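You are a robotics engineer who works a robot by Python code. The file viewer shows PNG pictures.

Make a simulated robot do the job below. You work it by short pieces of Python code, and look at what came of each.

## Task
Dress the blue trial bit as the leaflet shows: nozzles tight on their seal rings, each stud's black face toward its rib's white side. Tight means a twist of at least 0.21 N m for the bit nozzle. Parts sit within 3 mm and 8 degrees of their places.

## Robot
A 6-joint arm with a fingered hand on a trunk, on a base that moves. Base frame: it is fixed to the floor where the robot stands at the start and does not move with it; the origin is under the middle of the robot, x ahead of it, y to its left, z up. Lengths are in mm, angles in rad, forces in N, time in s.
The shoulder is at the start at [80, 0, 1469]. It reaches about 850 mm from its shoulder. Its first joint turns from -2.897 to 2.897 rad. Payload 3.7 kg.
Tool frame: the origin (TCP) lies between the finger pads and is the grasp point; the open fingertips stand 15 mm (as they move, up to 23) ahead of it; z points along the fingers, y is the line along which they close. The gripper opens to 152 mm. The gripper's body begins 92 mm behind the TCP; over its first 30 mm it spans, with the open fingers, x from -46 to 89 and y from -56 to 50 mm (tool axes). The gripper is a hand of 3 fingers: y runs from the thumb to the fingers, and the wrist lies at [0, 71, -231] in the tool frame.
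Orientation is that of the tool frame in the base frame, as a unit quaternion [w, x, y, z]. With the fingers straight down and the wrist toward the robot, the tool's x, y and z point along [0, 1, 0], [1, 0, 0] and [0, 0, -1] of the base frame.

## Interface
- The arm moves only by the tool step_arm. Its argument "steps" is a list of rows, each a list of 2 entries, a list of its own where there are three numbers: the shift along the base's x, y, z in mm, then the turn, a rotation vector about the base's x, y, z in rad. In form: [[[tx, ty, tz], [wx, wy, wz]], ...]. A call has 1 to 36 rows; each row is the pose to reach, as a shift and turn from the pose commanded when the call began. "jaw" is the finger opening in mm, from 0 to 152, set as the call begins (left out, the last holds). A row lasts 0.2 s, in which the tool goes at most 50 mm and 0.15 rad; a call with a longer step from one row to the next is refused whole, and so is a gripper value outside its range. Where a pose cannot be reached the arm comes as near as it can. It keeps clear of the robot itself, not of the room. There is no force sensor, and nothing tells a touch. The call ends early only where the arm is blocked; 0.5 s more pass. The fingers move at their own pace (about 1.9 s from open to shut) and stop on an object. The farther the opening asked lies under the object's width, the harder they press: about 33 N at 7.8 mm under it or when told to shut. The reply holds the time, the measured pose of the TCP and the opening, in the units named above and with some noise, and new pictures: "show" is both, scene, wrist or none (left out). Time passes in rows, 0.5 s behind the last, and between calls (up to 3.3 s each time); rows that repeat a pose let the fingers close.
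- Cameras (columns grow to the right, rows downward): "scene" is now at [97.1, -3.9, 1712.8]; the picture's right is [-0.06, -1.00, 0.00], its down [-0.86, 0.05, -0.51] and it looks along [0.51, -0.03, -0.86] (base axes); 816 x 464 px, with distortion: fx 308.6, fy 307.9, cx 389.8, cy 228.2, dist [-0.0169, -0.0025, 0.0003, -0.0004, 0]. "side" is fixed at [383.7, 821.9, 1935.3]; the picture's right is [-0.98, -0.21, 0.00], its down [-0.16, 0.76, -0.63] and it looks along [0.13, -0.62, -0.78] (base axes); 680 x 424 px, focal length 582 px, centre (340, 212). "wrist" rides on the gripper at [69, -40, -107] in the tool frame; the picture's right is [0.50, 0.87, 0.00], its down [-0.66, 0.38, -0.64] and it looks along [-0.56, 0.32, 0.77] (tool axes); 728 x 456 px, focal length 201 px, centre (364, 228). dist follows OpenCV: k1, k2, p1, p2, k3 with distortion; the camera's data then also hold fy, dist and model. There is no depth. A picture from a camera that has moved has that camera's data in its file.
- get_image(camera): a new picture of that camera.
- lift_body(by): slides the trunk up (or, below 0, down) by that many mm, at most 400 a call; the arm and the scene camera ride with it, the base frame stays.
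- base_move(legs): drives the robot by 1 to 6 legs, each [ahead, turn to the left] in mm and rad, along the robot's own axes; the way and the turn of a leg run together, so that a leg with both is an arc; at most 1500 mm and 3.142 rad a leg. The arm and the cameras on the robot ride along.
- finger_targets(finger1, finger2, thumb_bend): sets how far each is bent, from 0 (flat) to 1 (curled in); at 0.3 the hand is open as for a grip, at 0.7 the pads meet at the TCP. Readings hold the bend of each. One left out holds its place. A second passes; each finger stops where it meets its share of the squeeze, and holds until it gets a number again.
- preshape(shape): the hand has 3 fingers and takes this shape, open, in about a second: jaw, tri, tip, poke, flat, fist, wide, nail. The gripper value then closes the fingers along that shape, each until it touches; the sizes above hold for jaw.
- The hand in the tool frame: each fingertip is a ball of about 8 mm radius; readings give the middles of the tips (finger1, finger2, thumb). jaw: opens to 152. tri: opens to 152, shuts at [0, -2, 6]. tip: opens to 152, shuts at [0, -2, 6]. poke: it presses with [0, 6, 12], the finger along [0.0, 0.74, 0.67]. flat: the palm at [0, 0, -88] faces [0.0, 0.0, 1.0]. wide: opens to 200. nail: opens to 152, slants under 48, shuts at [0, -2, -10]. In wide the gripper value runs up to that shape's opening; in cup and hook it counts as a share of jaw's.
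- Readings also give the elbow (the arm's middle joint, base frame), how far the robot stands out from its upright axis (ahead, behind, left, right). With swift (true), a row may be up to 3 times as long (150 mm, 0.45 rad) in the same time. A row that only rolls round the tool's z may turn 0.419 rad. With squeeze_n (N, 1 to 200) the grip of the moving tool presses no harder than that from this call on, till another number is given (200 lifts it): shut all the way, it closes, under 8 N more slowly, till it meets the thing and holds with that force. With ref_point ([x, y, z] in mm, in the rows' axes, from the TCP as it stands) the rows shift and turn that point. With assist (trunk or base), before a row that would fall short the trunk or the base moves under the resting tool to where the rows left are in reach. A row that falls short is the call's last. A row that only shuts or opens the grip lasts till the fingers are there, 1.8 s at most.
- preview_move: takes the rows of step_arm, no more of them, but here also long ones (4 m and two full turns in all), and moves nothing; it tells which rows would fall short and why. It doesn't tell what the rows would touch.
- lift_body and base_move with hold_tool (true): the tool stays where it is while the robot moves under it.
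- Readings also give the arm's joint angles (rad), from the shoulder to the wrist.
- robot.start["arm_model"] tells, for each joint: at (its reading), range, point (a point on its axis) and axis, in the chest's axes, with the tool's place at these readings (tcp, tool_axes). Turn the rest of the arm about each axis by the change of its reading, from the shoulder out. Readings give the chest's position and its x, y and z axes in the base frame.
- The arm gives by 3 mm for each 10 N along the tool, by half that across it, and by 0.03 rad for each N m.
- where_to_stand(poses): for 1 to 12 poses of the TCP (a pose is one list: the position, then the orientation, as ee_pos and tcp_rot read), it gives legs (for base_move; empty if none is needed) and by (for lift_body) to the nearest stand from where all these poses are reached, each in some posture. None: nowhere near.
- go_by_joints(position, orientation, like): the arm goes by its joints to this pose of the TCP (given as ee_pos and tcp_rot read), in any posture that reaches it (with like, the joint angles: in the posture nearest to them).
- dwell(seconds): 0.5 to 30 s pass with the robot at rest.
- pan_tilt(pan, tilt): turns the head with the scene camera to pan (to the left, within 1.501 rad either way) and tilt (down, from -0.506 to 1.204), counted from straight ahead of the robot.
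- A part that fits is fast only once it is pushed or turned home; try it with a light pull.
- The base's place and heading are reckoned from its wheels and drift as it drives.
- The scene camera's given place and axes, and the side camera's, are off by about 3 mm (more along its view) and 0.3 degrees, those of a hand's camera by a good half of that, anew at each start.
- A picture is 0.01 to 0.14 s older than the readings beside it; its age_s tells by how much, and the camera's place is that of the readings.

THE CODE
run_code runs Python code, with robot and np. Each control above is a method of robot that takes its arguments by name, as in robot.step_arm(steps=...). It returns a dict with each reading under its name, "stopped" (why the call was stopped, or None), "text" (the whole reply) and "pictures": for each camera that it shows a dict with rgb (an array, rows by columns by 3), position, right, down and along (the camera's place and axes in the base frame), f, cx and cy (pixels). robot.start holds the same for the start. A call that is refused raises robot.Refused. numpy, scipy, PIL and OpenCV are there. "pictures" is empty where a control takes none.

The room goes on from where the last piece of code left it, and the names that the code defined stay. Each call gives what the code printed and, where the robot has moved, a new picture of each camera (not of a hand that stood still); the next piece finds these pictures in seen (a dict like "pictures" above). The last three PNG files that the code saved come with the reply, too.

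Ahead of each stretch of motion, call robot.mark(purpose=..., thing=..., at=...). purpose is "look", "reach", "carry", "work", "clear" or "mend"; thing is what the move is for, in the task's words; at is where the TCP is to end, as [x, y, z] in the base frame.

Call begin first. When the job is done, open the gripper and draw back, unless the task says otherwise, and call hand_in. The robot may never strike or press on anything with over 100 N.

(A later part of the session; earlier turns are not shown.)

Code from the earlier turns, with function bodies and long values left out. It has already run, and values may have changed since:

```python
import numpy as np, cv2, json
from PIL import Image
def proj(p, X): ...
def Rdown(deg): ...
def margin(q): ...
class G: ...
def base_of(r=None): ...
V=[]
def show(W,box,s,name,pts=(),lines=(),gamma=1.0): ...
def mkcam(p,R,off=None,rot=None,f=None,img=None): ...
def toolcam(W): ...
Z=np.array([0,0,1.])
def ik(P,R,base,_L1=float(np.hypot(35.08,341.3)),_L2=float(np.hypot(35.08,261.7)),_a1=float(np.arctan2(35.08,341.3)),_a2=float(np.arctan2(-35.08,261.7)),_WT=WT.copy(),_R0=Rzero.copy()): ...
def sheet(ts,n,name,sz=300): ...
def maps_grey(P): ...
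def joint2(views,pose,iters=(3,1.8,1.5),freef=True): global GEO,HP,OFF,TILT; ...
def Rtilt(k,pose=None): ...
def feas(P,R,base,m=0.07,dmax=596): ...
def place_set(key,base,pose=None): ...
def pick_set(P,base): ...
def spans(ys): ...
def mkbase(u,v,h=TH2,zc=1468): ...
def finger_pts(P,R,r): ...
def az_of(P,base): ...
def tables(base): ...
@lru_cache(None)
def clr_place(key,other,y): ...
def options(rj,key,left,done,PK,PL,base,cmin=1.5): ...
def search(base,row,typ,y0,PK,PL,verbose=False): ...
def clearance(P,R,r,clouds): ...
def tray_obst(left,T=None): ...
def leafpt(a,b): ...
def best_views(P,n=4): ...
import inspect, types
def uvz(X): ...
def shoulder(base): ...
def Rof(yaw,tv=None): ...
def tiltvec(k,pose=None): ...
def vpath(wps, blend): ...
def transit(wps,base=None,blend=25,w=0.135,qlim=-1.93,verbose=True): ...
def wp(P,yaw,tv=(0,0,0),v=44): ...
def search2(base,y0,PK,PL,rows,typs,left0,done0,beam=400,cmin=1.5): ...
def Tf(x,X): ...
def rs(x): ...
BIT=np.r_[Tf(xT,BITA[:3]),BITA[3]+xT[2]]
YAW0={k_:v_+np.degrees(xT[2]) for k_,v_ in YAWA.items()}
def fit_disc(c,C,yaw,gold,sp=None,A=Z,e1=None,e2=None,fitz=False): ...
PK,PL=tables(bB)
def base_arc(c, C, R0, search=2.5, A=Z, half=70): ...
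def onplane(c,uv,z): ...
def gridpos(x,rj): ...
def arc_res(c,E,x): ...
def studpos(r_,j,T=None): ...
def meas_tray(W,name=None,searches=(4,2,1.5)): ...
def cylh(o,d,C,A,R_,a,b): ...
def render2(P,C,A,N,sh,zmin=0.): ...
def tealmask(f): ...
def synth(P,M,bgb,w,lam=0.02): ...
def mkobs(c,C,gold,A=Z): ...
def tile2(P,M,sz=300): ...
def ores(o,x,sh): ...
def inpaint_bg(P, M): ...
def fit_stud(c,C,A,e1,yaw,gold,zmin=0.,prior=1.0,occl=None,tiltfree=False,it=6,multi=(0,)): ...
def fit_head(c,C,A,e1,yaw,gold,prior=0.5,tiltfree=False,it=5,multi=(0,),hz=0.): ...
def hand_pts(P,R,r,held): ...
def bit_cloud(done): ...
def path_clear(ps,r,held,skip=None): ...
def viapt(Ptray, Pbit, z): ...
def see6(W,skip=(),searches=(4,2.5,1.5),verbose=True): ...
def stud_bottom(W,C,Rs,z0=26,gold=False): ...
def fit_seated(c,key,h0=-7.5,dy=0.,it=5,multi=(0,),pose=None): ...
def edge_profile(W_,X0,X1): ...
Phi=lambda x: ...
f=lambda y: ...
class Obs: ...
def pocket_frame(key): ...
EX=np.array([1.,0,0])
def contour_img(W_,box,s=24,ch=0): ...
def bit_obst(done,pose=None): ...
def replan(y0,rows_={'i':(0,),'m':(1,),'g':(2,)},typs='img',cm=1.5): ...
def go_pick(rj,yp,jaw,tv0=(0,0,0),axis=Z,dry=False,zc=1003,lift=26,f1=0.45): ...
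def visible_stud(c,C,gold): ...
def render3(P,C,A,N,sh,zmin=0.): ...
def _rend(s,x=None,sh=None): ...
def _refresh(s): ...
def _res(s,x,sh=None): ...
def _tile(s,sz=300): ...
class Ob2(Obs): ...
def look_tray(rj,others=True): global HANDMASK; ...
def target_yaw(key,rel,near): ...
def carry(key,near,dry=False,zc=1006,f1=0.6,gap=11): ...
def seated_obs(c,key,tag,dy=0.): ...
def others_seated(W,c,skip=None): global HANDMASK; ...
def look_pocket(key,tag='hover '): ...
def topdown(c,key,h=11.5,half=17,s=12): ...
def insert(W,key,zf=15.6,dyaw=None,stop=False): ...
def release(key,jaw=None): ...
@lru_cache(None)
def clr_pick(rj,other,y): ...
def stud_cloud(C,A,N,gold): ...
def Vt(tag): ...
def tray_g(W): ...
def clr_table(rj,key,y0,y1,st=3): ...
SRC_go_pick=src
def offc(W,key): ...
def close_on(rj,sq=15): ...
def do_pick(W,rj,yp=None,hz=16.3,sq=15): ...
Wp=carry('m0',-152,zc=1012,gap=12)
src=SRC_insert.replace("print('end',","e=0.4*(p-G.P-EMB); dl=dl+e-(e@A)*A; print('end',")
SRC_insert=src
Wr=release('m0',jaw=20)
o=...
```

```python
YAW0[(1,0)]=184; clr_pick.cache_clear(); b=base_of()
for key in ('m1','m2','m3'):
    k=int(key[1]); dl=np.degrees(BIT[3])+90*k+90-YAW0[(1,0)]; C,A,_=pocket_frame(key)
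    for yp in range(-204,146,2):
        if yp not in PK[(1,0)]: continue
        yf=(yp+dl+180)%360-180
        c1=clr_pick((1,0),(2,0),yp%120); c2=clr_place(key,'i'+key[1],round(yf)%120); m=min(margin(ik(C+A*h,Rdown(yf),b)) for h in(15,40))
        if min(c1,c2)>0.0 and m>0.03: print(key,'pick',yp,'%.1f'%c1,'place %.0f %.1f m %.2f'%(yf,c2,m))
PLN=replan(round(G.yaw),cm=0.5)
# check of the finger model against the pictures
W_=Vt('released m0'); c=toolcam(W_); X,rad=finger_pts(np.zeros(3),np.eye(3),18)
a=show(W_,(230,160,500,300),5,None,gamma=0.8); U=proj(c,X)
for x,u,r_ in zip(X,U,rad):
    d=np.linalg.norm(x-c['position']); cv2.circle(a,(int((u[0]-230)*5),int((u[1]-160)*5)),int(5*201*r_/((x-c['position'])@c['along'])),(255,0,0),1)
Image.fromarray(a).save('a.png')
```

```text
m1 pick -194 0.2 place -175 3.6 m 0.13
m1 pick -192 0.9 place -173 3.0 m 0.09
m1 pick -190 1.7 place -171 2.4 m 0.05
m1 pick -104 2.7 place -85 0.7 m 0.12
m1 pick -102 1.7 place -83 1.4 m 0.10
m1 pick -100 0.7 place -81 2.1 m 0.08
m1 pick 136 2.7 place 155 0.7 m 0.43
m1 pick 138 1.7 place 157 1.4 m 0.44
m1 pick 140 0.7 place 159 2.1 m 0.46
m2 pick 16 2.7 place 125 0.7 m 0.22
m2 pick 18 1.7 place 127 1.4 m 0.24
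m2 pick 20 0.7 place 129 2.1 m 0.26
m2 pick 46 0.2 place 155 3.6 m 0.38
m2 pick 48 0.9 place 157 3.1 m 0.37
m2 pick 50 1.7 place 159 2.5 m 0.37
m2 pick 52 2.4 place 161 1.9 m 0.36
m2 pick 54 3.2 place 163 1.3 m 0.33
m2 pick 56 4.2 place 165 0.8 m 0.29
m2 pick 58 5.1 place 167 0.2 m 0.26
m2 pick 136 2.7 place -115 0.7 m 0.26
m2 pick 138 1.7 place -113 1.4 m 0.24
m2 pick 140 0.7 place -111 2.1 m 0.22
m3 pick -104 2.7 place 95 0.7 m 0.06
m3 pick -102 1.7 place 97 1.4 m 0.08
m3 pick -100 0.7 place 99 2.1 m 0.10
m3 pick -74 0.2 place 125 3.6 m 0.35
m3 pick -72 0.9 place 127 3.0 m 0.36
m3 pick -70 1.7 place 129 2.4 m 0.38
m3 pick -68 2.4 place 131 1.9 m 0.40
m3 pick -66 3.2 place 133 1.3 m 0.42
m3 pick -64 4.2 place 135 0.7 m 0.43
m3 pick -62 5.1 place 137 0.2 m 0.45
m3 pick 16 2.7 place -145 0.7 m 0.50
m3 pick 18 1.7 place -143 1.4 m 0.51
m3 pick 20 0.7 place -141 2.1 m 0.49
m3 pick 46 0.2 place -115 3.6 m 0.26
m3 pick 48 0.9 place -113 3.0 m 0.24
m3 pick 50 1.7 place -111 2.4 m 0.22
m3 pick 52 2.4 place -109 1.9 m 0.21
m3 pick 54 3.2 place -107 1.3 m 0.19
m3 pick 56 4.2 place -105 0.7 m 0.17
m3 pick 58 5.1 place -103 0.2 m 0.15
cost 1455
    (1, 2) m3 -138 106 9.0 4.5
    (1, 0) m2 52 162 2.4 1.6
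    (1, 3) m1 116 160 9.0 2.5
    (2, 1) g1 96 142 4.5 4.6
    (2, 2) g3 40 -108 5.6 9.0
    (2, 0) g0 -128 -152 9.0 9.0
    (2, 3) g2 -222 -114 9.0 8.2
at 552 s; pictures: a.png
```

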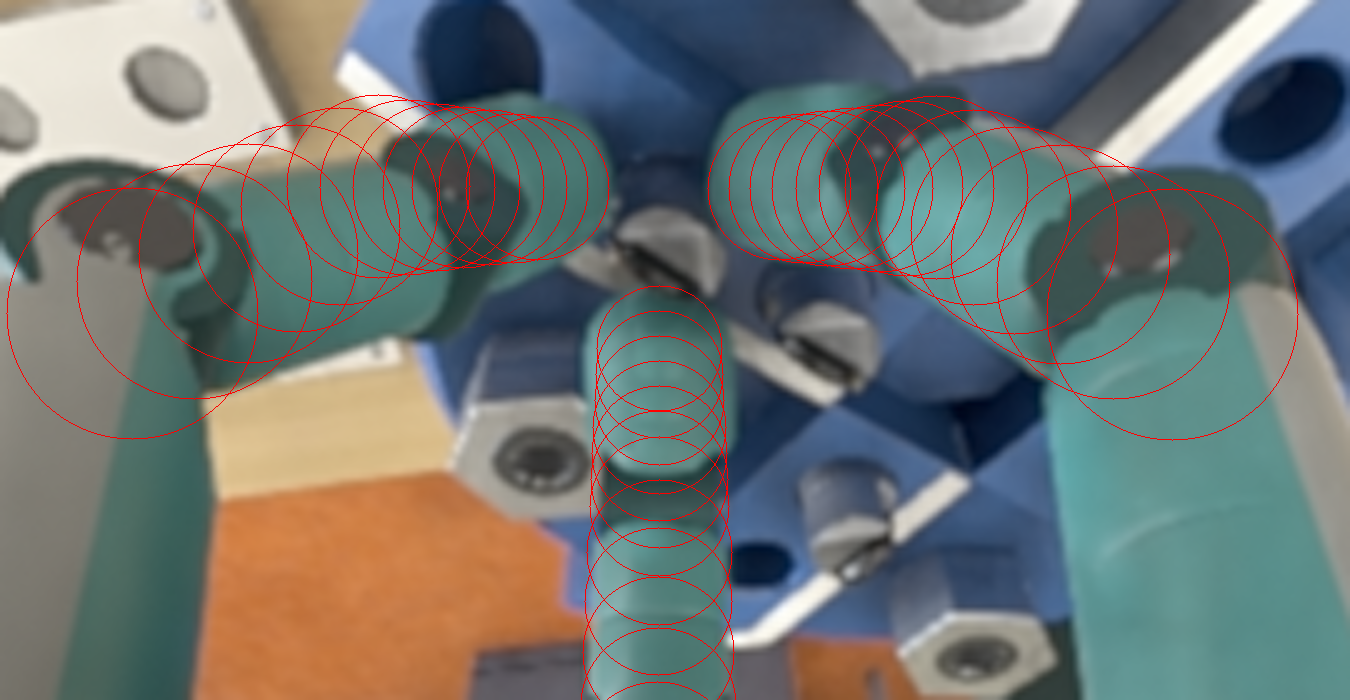

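```python
def finger_pts(P,R,r):
    out=[]; rad=[]
    for a in (30,150,270):
        e=np.array([np.cos(np.radians(a)),np.sin(np.radians(a)),0]); l=np.array([-e[1],e[0],0]); ZT_=np.array([0,0,1.])
        p0=r*e+6*ZT_; p1=(r+18)*e-8.5*ZT_; p2=(r+32)*e-40*ZT_
        for s_ in (-1,1):
            for t_,w_ in zip(np.linspace(0,1,7),(2.0,3.0,3.3,3.3,3.3,3.0,2.5)): out.append(p0+(p1-p0)*t_+s_*w_*l); rad.append(8.0+0.6*t_)
        for t_ in np.linspace(0,1,6)[1:]: out.append(p1+(p2-p1)*t_); rad.append(10.0)
    return P+np.array(out)@R.T,np.array(rad)
a=show(W_,(230,160,500,300),5,None,gamma=0.8); X,rad=finger_pts(np.zeros(3),np.eye(3),18); U=proj(c,X)
for x,u,r_ in zip(X,U,rad): cv2.circle(a,(int((u[0]-230)*5),int((u[1]-160)*5)),int(5*201*r_/((x-c['position'])@c['along'])),(255,0,0),1)
Image.fromarray(a).save('a.png')
clr_place.cache_clear()
for key in ('m1','m2','m3'): print(key,[(y,round(clr_place(key,'i'+key[1],y%120),1)) for y in range({'m1':154,'m2':124,'m3':94}[key],{'m1':194,'m2':164,'m3':134}[key],4)])
for y in (184,206):
    YAW0[(1,0)]=y; PLN=replan(round(G.yaw),cm=0.5)
print([(y,round(clr_pick((1,0),(2,0),y%120),1)) for y in range(0,100,4)])
```

```text
m1 [(154, np.float64(-1.3)), (158, np.float64(0.1)), (162, np.float64(1.6)), (166, np.float64(3.1)), (170, np.float64(4.6)), (174, np.float64(6.0)), (178, np.float64(5.1)), (182, np.float64(3.9)), (186, np.float64(2.6)), (190, np.float64(1.2))]
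m2 [(124, np.float64(-1.3)), (128, np.float64(0.2)), (132, np.float64(1.6)), (136, np.float64(3.1)), (140, np.float64(4.6)), (144, np.float64(6.0)), (148, np.float64(5.1)), (152, np.float64(3.9)), (156, np.float64(2.6)), (160, np.float64(1.2))]
m3 [(94, np.float64(-1.3)), (98, np.float64(0.1)), (102, np.float64(1.6)), (106, np.float64(3.1)), (110, np.float64(4.6)), (114, np.float64(6.0)), (118, np.float64(5.1)), (122, np.float64(3.9)), (126, np.float64(2.6)), (130, np.float64(1.2))]
cost 1526
    (1, 0) m3 -72 128 1.4 1.9
    (1, 2) m1 106 170 9.0 4.6
    (1, 3) m2 18 152 6.4 3.9
    (2, 1) g1 98 144 5.1 4.0
    (2, 2) g3 40 -108 5.0 8.6
    (2, 0) g0 -128 -152 9.0 9.0
    (2, 3) g2 -222 -114 9.0 7.0
cost 1483
    (1, 0) m3 -66 112 3.7 5.3
    (1, 2) m1 106 170 9.0 4.6
    (1, 3) m2 18 152 6.4 3.9
    (2, 1) g1 98 144 5.1 4.0
    (2, 2) g3 40 -108 5.0 8.6
    (2, 0) g0 -128 -152 9.0 9.0
    (2, 3) g2 -222 -114 9.0 7.0
[(0, np.float64(11.1)), (4, np.float64(9.0)), (8, np.float64(6.6)), (12, np.float64(4.4)), (16, np.float64(2.4)), (20, np.float64(0.8)), (24, np.float64(-0.1)), (28, np.float64(-1.2)), (32, np.float64(-1.7)), (36, np.float64(-1.7)), (40, np.float64(-1.0)), (44, np.float64(0.2)), (48, np.float64(1.4)), (52, np.float64(2.9)), (56, np.float64(4.7)), (60, np.float64(6.6)), (64, np.float64(8.0)), (68, np.float64(9.5)), (72, np.float64(11.1)), (76, np.float64(12.8)), (80, np.float64(14.6)), (84, np.float64(16.5)), (88, np.float64(18.2)), (92, np.float64(20.0)), (96, np.float64(21.7))]
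at 552 s; pictures: a.png
```

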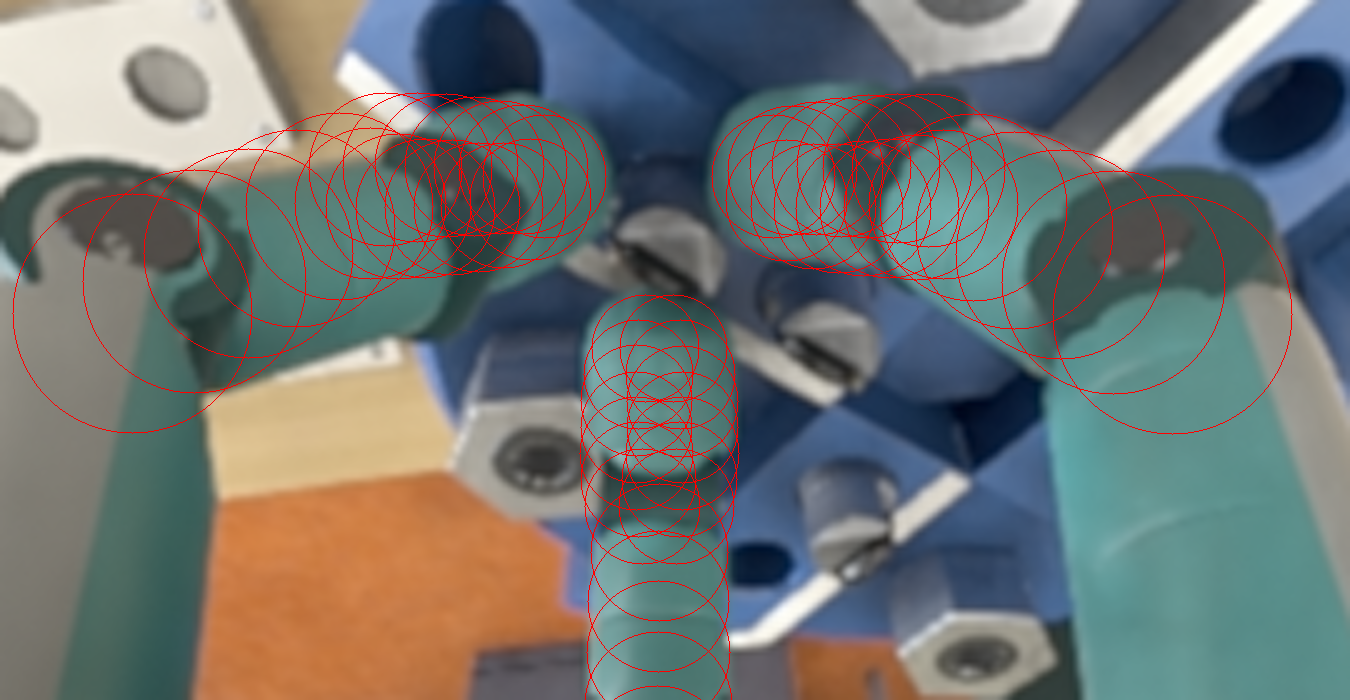

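```python
YAW0[(1,0)]=184
for r_,hz in ((19,16.3),(18,17.3),(17.5,17.5),(14.5,17.3)):
    print(r_,hz,[(y,round(float(min(clearance(studpos(1,0)+[0,0,hz+dz],Rdown(y),r_,tray_obst([(2,0)])) for dz in (0,3,6,10))),1)) for y in range(-80,-66,2)])
clr_table((1,0),'m3',-78,-68,2)
ps=go_pick((1,0),-73,20,side=offc(Wr,'m0')*0.7,dry=True)
X,rad=hand_pts(studpos(1,0)+[0,0,17],Rdown(-73),18,False); Y=bit_cloud([])[0]; print('to bit at grip',(np.linalg.norm(X[:,None]-Y[None],axis=2)-rad[:,None]).min())
```

```text
19 16.3 [(-80, -1.0), (-78, -0.5), (-76, 0.2), (-74, 0.7), (-72, 1.4), (-70, 2.2), (-68, 2.9)]
18 17.3 [(-80, 0.2), (-78, 0.6), (-76, 1.2), (-74, 1.8), (-72, 2.4), (-70, 3.2), (-68, 4.0)]
17.5 17.5 [(-80, 0.8), (-78, 1.1), (-76, 1.7), (-74, 2.3), (-72, 2.9), (-70, 3.6), (-68, 4.4)]
14.5 17.3 [(-80, 3.3), (-78, 3.8), (-76, 4.2), (-74, 4.8), (-72, 5.4), (-70, 6.0), (-68, 6.7)]
pick -78 clr -0.5 m 0.09 | place 121 clr 4.2 m 0.31
pick -76 clr 0.2 m 0.08 | place 123 clr 3.6 m 0.33
pick -74 clr 0.7 m 0.07 | place 125 clr 3.0 m 0.35
pick -72 clr 1.4 m 0.06 | place 127 clr 2.3 m 0.36
pick -70 clr 2.2 m 0.05 | place 129 clr 1.6 m 0.38
pick -68 clr 2.9 m 0.05 | place 131 clr 0.8 m 0.40
rows 15 relief 12 margin 0.07 max dq 0.22 reach 541
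clear [2, 4, 9, 16, 16, 32, 34, 39, 37, 37, 39, 29, 23, 16, 11]
margin [0.18, 0.17, 0.35, 0.46, 0.34, 0.21, 0.13, 0.09, 0.08, 0.08, 0.08, 0.07, 0.08, 0.08, 0.08]
to bit at grip 24.78737941491749
at 552 s; pictures: none, as the robot has not moved
```

```python
src=SRC_go_pick.replace("r=run(ps,jaw=jaw);","r=run(ps,**({} if jaw is None else {'jaw':jaw}));"); exec(src); SRC_go_pick=src
Wh=go_pick((1,0),-73,None,side=offc(Wr,'m0')*0.7)
```

```text
rows 15 relief 12 margin 0.07 max dq 0.22 reach 541
clear [2, 4, 9, 16, 16, 32, 34, 39, 37, 37, 39, 29, 23, 16, 11]
margin [0.18, 0.17, 0.35, 0.46, 0.34, 0.21, 0.13, 0.09, 0.08, 0.08, 0.08, 0.07, 0.08, 0.08, 0.08]
t 555.3 stop None pos [580.4, -245.6, 819.7] err [ 2.61 -1.67  1.  ] rerr(deg) [ 0.65 -0.48  0.25] yaw -72.7 w 20.4 zc 1469.7
   tips [[15.0, 8.8, 6.7], [-15.6, 8.3, 6.6], [-0.1, -18.2, 6.3]] q [0.265, 0.178, 0.0, 1.176, 0.407, -1.936, 0.62]
tray shift [-0.62  0.3   0.07] rot 0.13 rms 0.17 [(0, 1), (1, 0), (1, 1), (1, 2), (1, 3), (2, 0), (2, 2), (2, 3)] | pose err [ 0.04 -0.65 -0.79] | ee err [ 2.61 -1.67  1.  ]
   (1, 0) yaw 183.4 +-3.0 (was 184) off [ 0.5 -0.4] rms 0.64
   (1, 2) yaw 139.2 +-2.3 (was 138) off [0.1 0.1] rms 0.37
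   (1, 3) yaw 159.9 +-3.0 (was 160) off [0.2 0.1] rms 0.45
stud in tool [-0.79 -0.94 42.15]
at 555 s; pictures: scene, wrist, side, a.png
```

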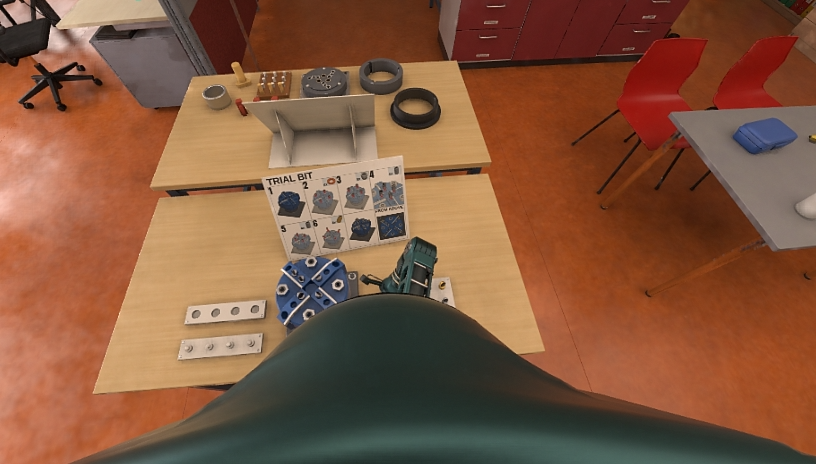

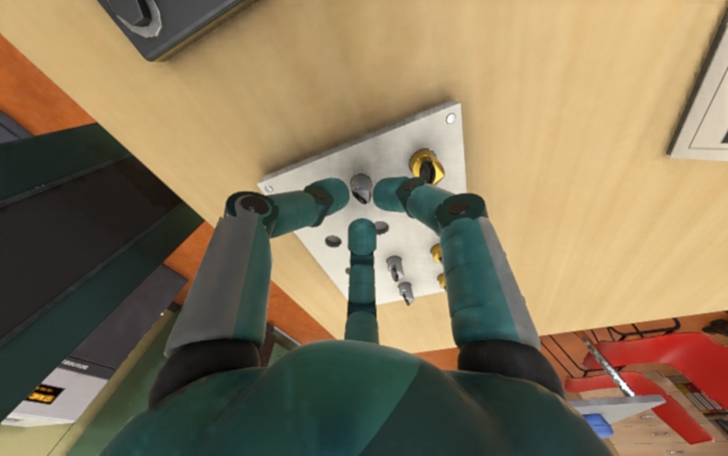

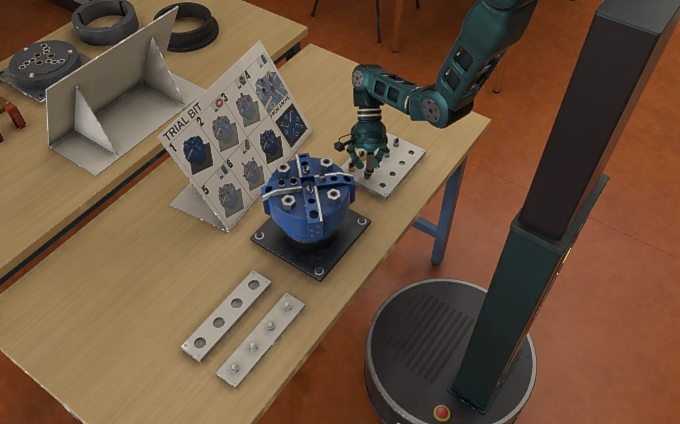

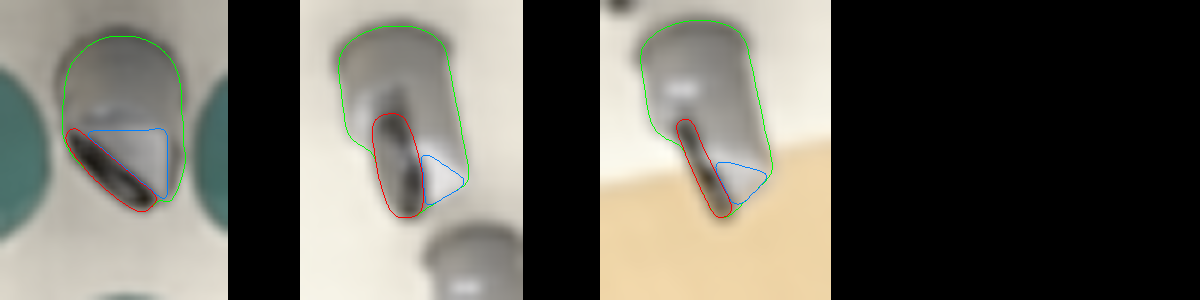

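```python
YAW0[(1,0)]=183.7
Wg=do_pick(Wh,(1,0),hz=17.3)
W_=V[-1]; show(W_,(300,120,480,260),6,'a.png',gamma=0.8)
if Wg is not None:
    for f1 in (0.8,0.9,1.0): ps=carry('m3',126,dry=True,f1=f1,zc=1010,gap=12)
```

```text
arm offset [ 0.61 -1.06 -0.85] shift [ -0.85   0.96 -24.89]
tray shift [ 0.3  -0.07  0.26] rot 0.26 rms 0.22 [(0, 1), (1, 1), (1, 2), (1, 3), (2, 0)] | pose err [ 0.5  -1.08 -1.98] | ee err [ 1.96 -1.43 -2.31]
stud in tool [ 0.6   0.09 15.88]
t 557.8 stop None pos [579.0, -244.4, 791.3] err [ 2.06 -1.43 -2.51] rerr(deg) [ 0.65 -0.48  0.14] yaw -72.9 w 14.0 zc 1469.7
   tips [[11.3, 6.3, 4.9], [-11.3, 6.4, 4.7], [0.0, -13.3, 4.7]] q [0.267, 0.213, 0.0, 1.019, 0.391, -1.822, 0.571]
tray shift [0.37 0.08 0.22] rot 0.19 rms 0.21 [(0, 1), (1, 1), (1, 2), (1, 3), (2, 0)] | pose err [ 0.53 -0.98 -2.19] | ee err [ 2.06 -1.43 -2.51]
stud in tool [ 0.63  0.1  15.7 ]
in hand: face 255.0 +-2.8 (expected 256.5) head [-0.16  0.3  15.7 ] rms 0.57
rows 31 relief 30 margin 0.09 max dq 0.23 reach 556
yaw -73.0 -> 127.4 clear [7, 11, 18, 15, 14, 16, 17, 18, 23, 30, 39, 44, 43, 43, 43, 43, 44, 46, 49, 53, 54, 55, 52, 47, 41, 34, 27, 25, 23, 11, 5]
margin [0.16, 0.13, 0.12, 0.11, 0.09, 0.09, 0.09, 0.09, 0.09, 0.09, 0.09, 0.09, 0.09, 0.09, 0.09, 0.09, 0.09, 0.09, 0.09, 0.09, 0.09, 0.1, 0.11, 0.12, 0.13, 0.15, 0.18, 0.22, 0.28, 0.35, 0.38]
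rows 31 relief 28 margin 0.08 max dq 0.23 reach 556
yaw -73.0 -> 127.4 clear [7, 11, 18, 15, 15, 16, 17, 18, 23, 30, 39, 45, 44, 44, 44, 45, 45, 46, 48, 50, 53, 57, 57, 55, 52, 50, 42, 29, 25, 11, 5]
margin [0.16, 0.13, 0.12, 0.1, 0.09, 0.09, 0.09, 0.09, 0.09, 0.09, 0.09, 0.08, 0.08, 0.09, 0.09, 0.09, 0.09, 0.09, 0.09, 0.09, 0.1, 0.11, 0.12, 0.13, 0.15, 0.17, 0.21, 0.25, 0.29, 0.35, 0.38]
rows 33 relief 27 margin 0.09 max dq 0.23 reach 556
yaw -73.0 -> 127.4 clear [7, 11, 18, 15, 15, 16, 17, 17, 22, 29, 38, 47, 45, 45, 45, 45, 47, 48, 49, 51, 53, 55, 56, 54, 52, 50, 50, 50, 45, 28, 25, 11, 5]
margin [0.16, 0.13, 0.11, 0.1, 0.09, 0.09, 0.09, 0.09, 0.09, 0.09, 0.09, 0.09, 0.09, 0.09, 0.09, 0.09, 0.09, 0.09, 0.09, 0.09, 0.1, 0.12, 0.13, 0.15, 0.18, 0.22, 0.27, 0.31, 0.34, 0.34, 0.32, 0.35, 0.38]
at 558 s; pictures: scene, wrist, side, b.png, a.png
```

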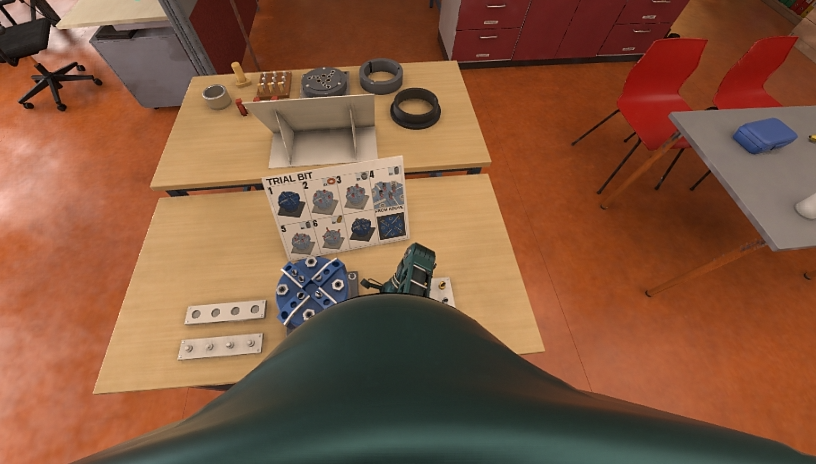

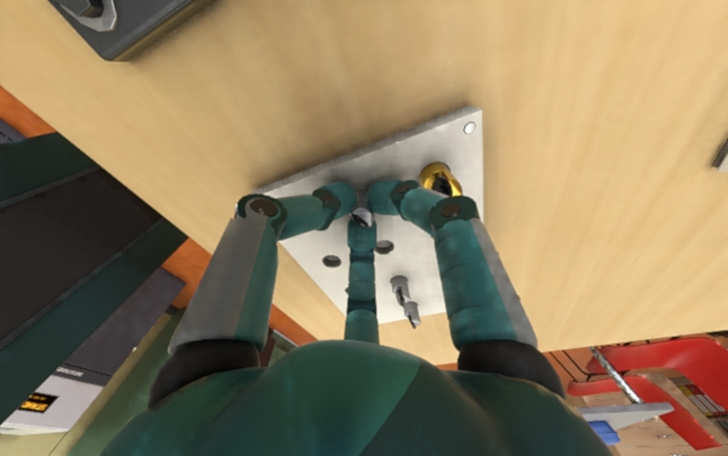

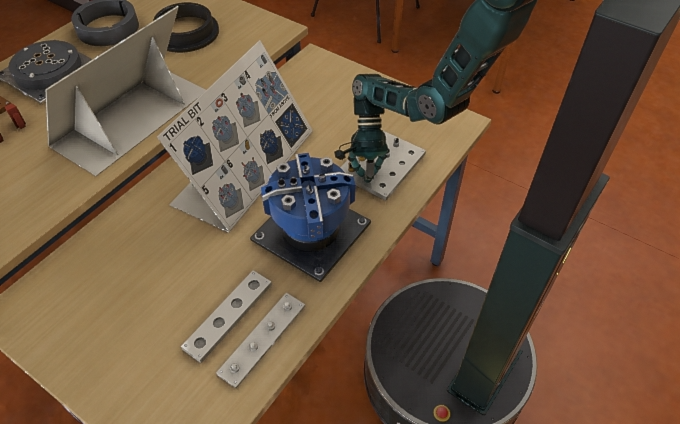

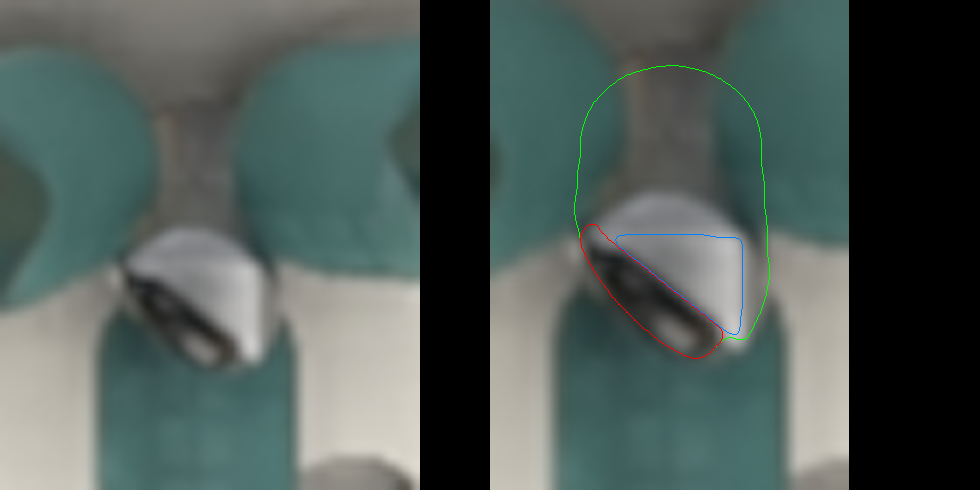

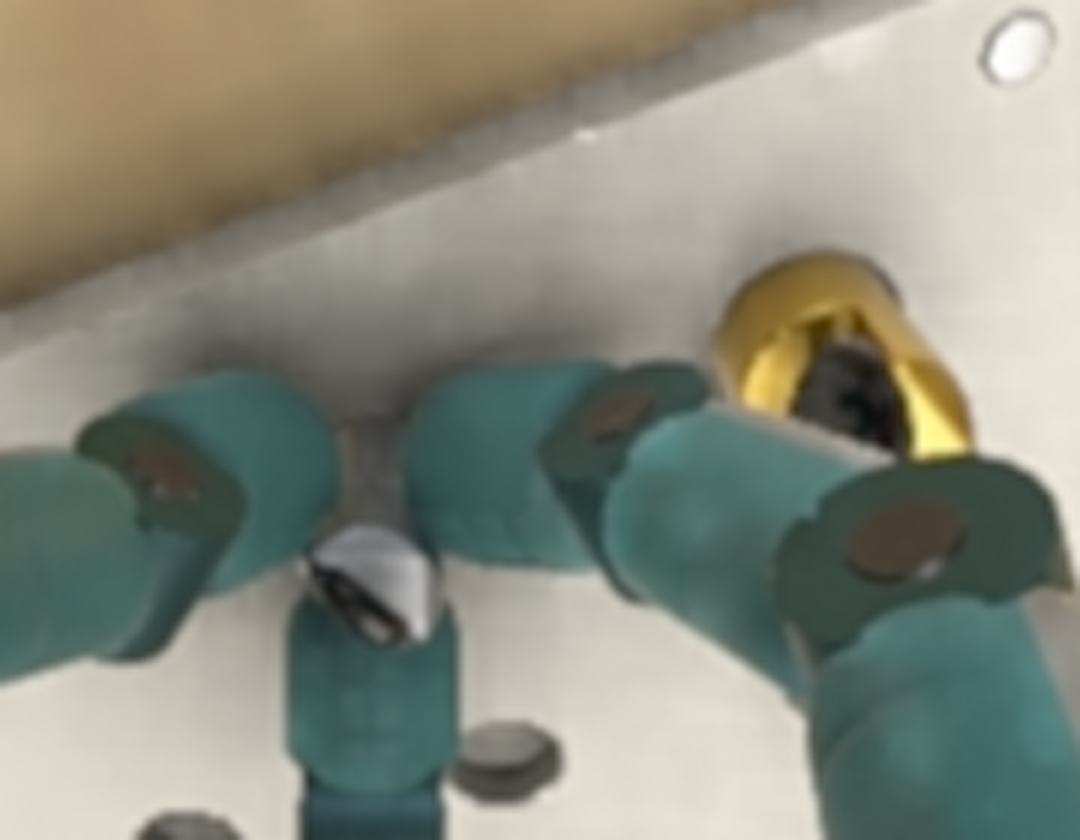

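```python
G.held['rel']=256.3
Wp=carry('m3',126,f1=0.88,zc=1010,gap=12)
```

```text
rows 31 relief 29 margin 0.09 max dq 0.23 reach 556
yaw -73.0 -> 126.8 clear [7, 11, 18, 15, 15, 16, 17, 18, 22, 30, 39, 45, 44, 44, 44, 44, 45, 46, 47, 50, 54, 57, 56, 55, 52, 47, 38, 26, 25, 11, 5]
margin [0.16, 0.13, 0.12, 0.1, 0.09, 0.09, 0.09, 0.09, 0.09, 0.09, 0.09, 0.09, 0.09, 0.09, 0.09, 0.09, 0.09, 0.09, 0.09, 0.09, 0.1, 0.1, 0.12, 0.13, 0.14, 0.16, 0.19, 0.23, 0.29, 0.35, 0.37]
t 564.6 stop None pos [704.5, -97.1, 983.2] err [ 1.4  -1.31 -1.88] rerr(deg) [-0.33 -0.11  0.26] yaw 127.1 w 13.7 zc 1469.7
   tips [[11.2, 7.0, 5.8], [-11.3, 6.4, 4.7], [0.0, -13.3, 4.7]] q [-0.595, 0.141, 0.0, 1.862, -0.623, -1.628, -2.194]
6dof: corr [-0.15 -1.49  0.91] [ 0.   -0.02 -0.19] med 0.07 n 90 229 | tool-cmd [-0.2  -0.42 -1.16] [-0.5  -0.12  0.14]
pocket in tool [ 0.09  0.61 35.84] axis [ 0.   -0.01 -1.  ]
in hand: face 256.9 +-2.4 (was 256.3) head [-0.54  0.48 15.7 ] (was [-0.16  0.3  15.7 ] ) rms 0.45 | face error 0.7
end of stud [24.1 24.  24.  23.9 23.7 23.4 23.5] expected 23.9
at 565 s; pictures: scene, wrist, side, a.png
```

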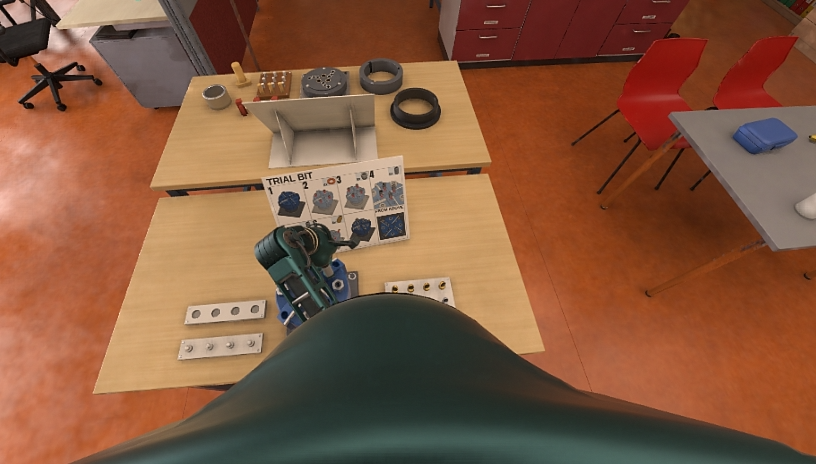

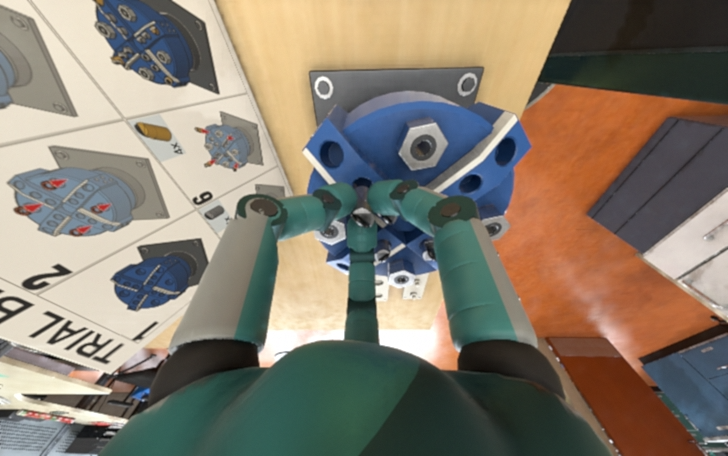

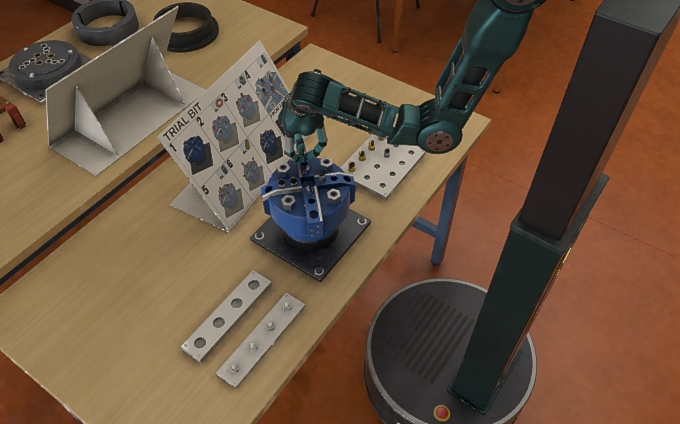

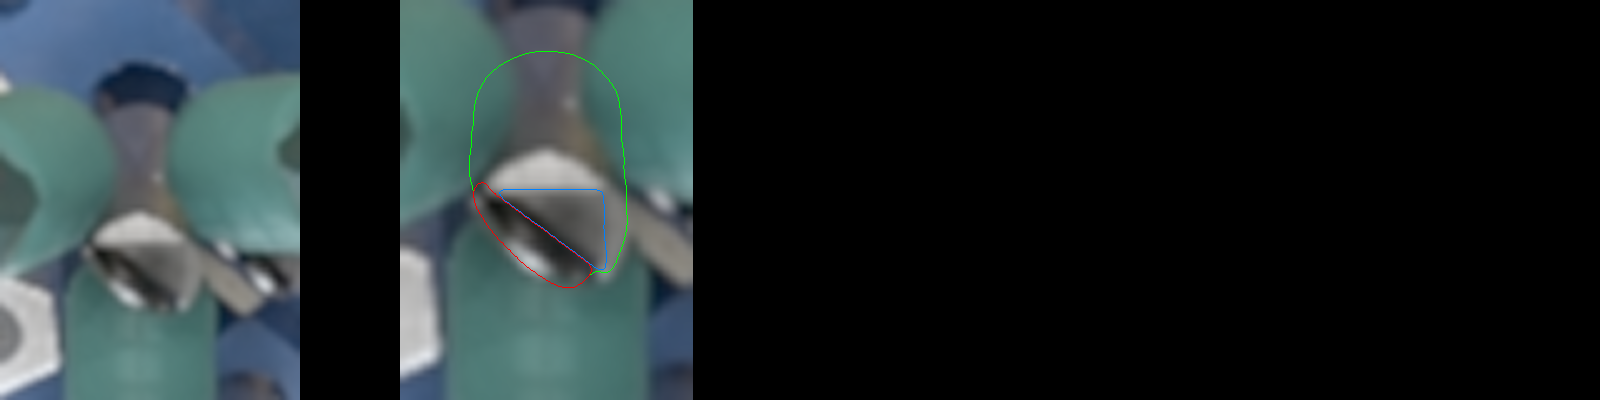

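```python
Wd=insert(Wp,'m3',dyaw=-1.3)
show(Wd,(320,170,440,280),9,'b.png',gamma=0.75)
```

```text
end [ 0.16  0.1  25.  ] lateral [-0.18  0.31  0.  ] gap 10.8 turn -1.3
t 566.3 stop None pos [703.5, -96.8, 964.1] err [ 0.58 -1.31 -0.73] rerr(deg) [-0.4   0.11  0.22] yaw 125.7 w 13.8 zc 1469.7
   tips [[11.2, 7.0, 5.8], [-11.3, 6.4, 4.7], [0.0, -13.3, 4.7]] q [-0.595, 0.134, 0.0, 1.796, -0.627, -1.585, -2.135]
6dof: corr [0.48 0.55 0.19] [-0.05  0.04 -0.22] med 0.07 n 79 212 | tool-cmd [-0.2  -0.77 -1.08] [-0.45  0.09  0.03]
pocket in tool [-0.04  0.33 15.68] axis [ 0.01 -0.01 -1.  ]
in hand: face 258.3 +-2.2 (was 256.9) head [-0.34  0.7  15.7 ] (was [-0.54  0.48 15.7 ] ) rms 0.47 | face error 0.7
at 566 s; pictures: scene, wrist, side, a.png, b.png
```

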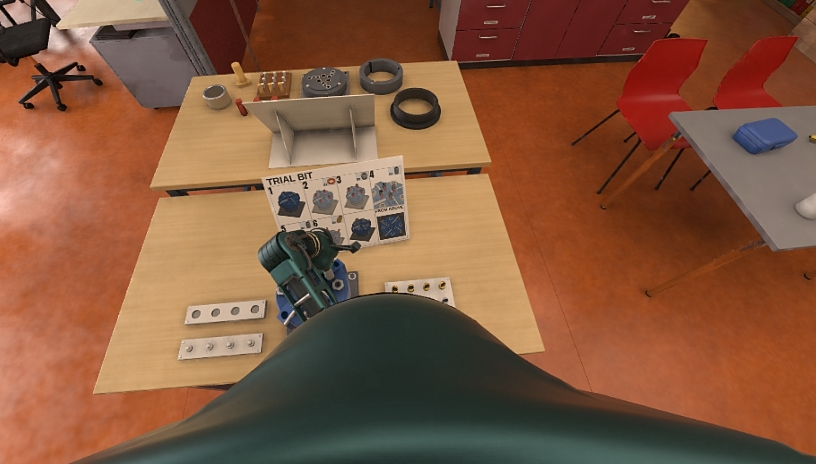

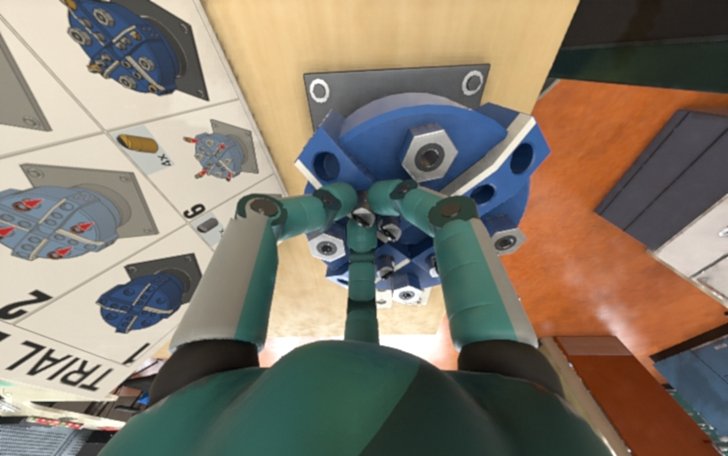

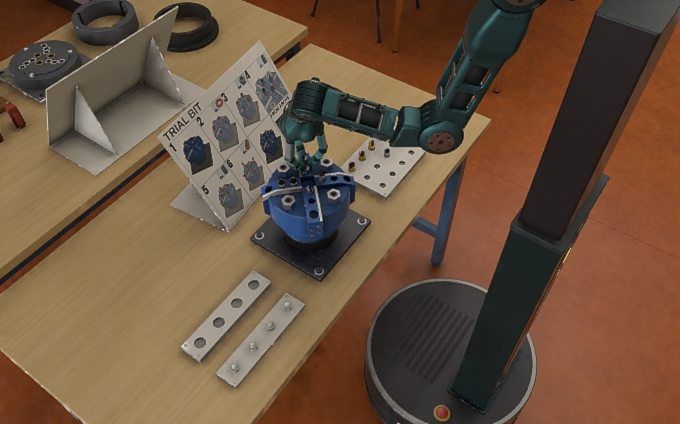

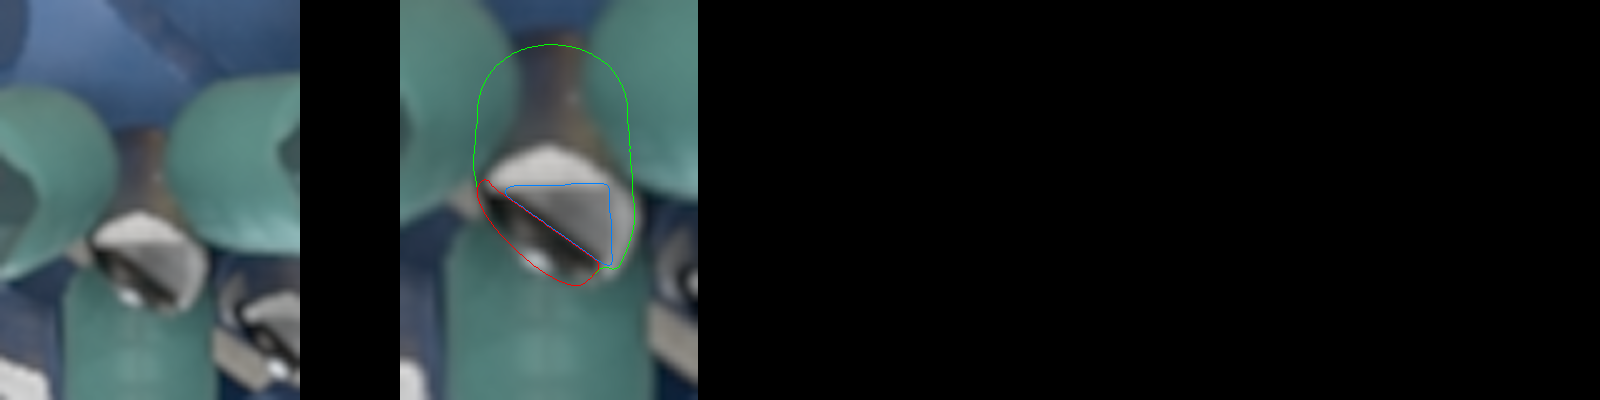

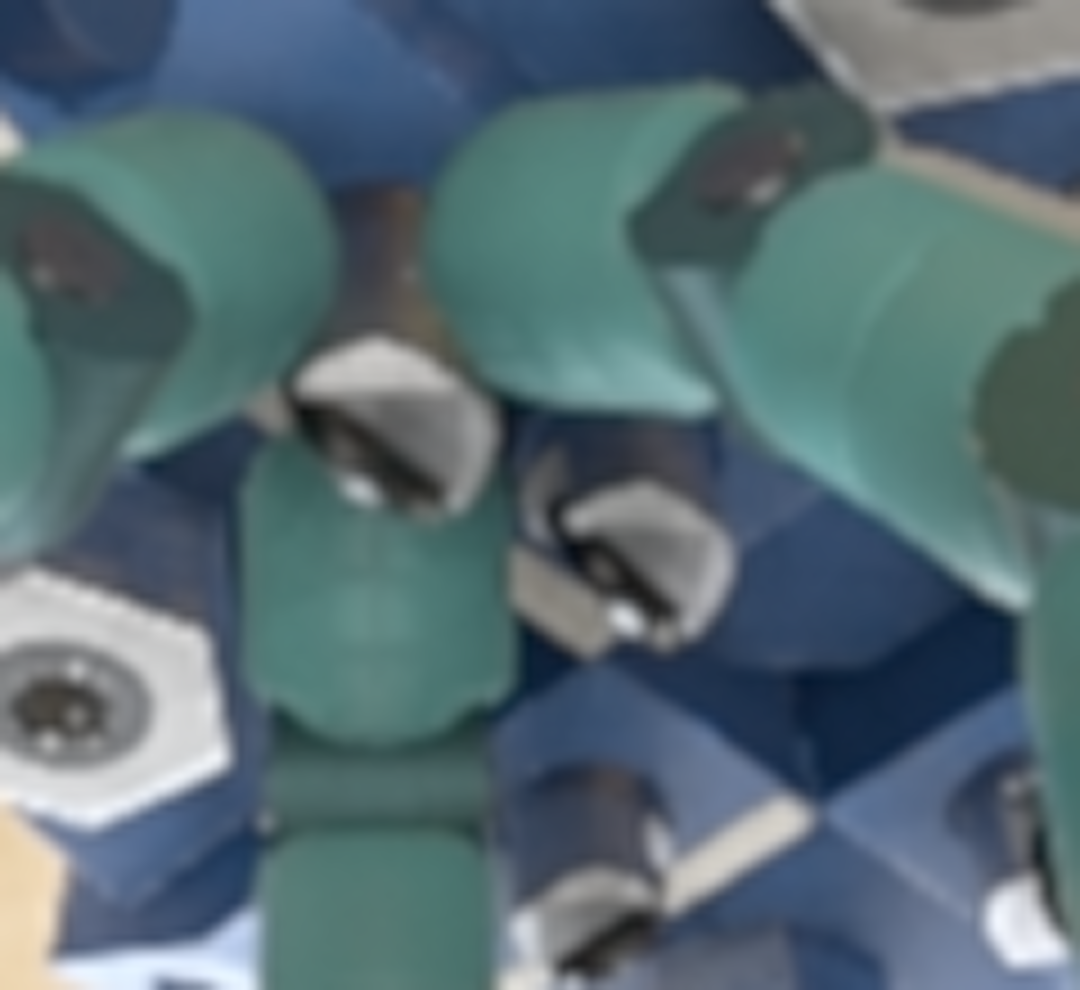

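```python
Wr=release('m3',jaw=20)
ts=[]
for W_ in (Wd,Wr):
    c=mkcam(*W_['p6'],img=W_['f32']); o=seated_obs(c,'i3',W_['tag']); print('i3',o.x.round(1),'+-%.1f'%o.sig); ts+=[o.tile(400),topdown(c,'i3',h=15.6)]
sheet(ts,4,'a.png',410)
PLN=replan(round(G.yaw)); clr_table((1,2),'m1',100,118)
```

```text
t 567.2 stop None pos [703.8, -96.7, 964.4] err [ 0.88 -1.21 -0.43] rerr(deg) [-0.4   0.11  0.22] yaw 125.7 w 17.9 zc 1469.7
   tips [[13.2, 7.7, 5.9], [-14.0, 8.4, 5.8], [0.0, -16.0, 4.9]] q [-0.595, 0.134, 0.0, 1.796, -0.627, -1.585, -2.136]
6dof: corr [0.44 0.52 0.24] [-0.05  0.02 -0.24] med 0.07 n 68 203 | tool-cmd [ 0.06 -0.79 -0.73] [-0.45  0.06  0.02]
pocket in tool [ 0.16  0.51 16.03]
SEATED m3 face err -1.5 +-2.7 off [ 0.3 -0.4  0.3] rms 0.51 [143.  90.  37.   0.   2.  25.  68. 124. 190.]
i3 [-0.6 -0.7 -6.1  0.1] +-5.0
i3 [-0.6 -0.7 -4.5  0. ] +-4.5
cost 1176
    (1, 2) m1 106 170 9.0 4.6
    (1, 3) m2 18 152 6.4 3.9
    (2, 1) g1 98 144 5.1 4.0
    (2, 2) g3 40 -108 5.0 8.6
    (2, 0) g0 -128 -152 9.0 9.0
    (2, 3) g2 -222 -114 9.0 7.0
pick 100 clr 8.4 m 0.78 | place 165 clr 2.7 m 0.50
pick 103 clr 10.2 m 0.71 | place 168 clr 3.8 m 0.45
pick 106 clr 11.8 m 0.64 | place 171 clr 4.9 m 0.39
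pick 109 clr 13.5 m 0.56 | place 174 clr 6.0 m 0.34
pick 112 clr 13.9 m 0.48 | place 177 clr 5.4 m 0.29
pick 115 clr 13.9 m 0.40 | place 180 clr 4.5 m 0.23
pick 118 clr 13.9 m 0.31 | place -177 clr 3.6 m 0.18
at 567 s; pictures: scene, wrist, side, b.png, a.png
```

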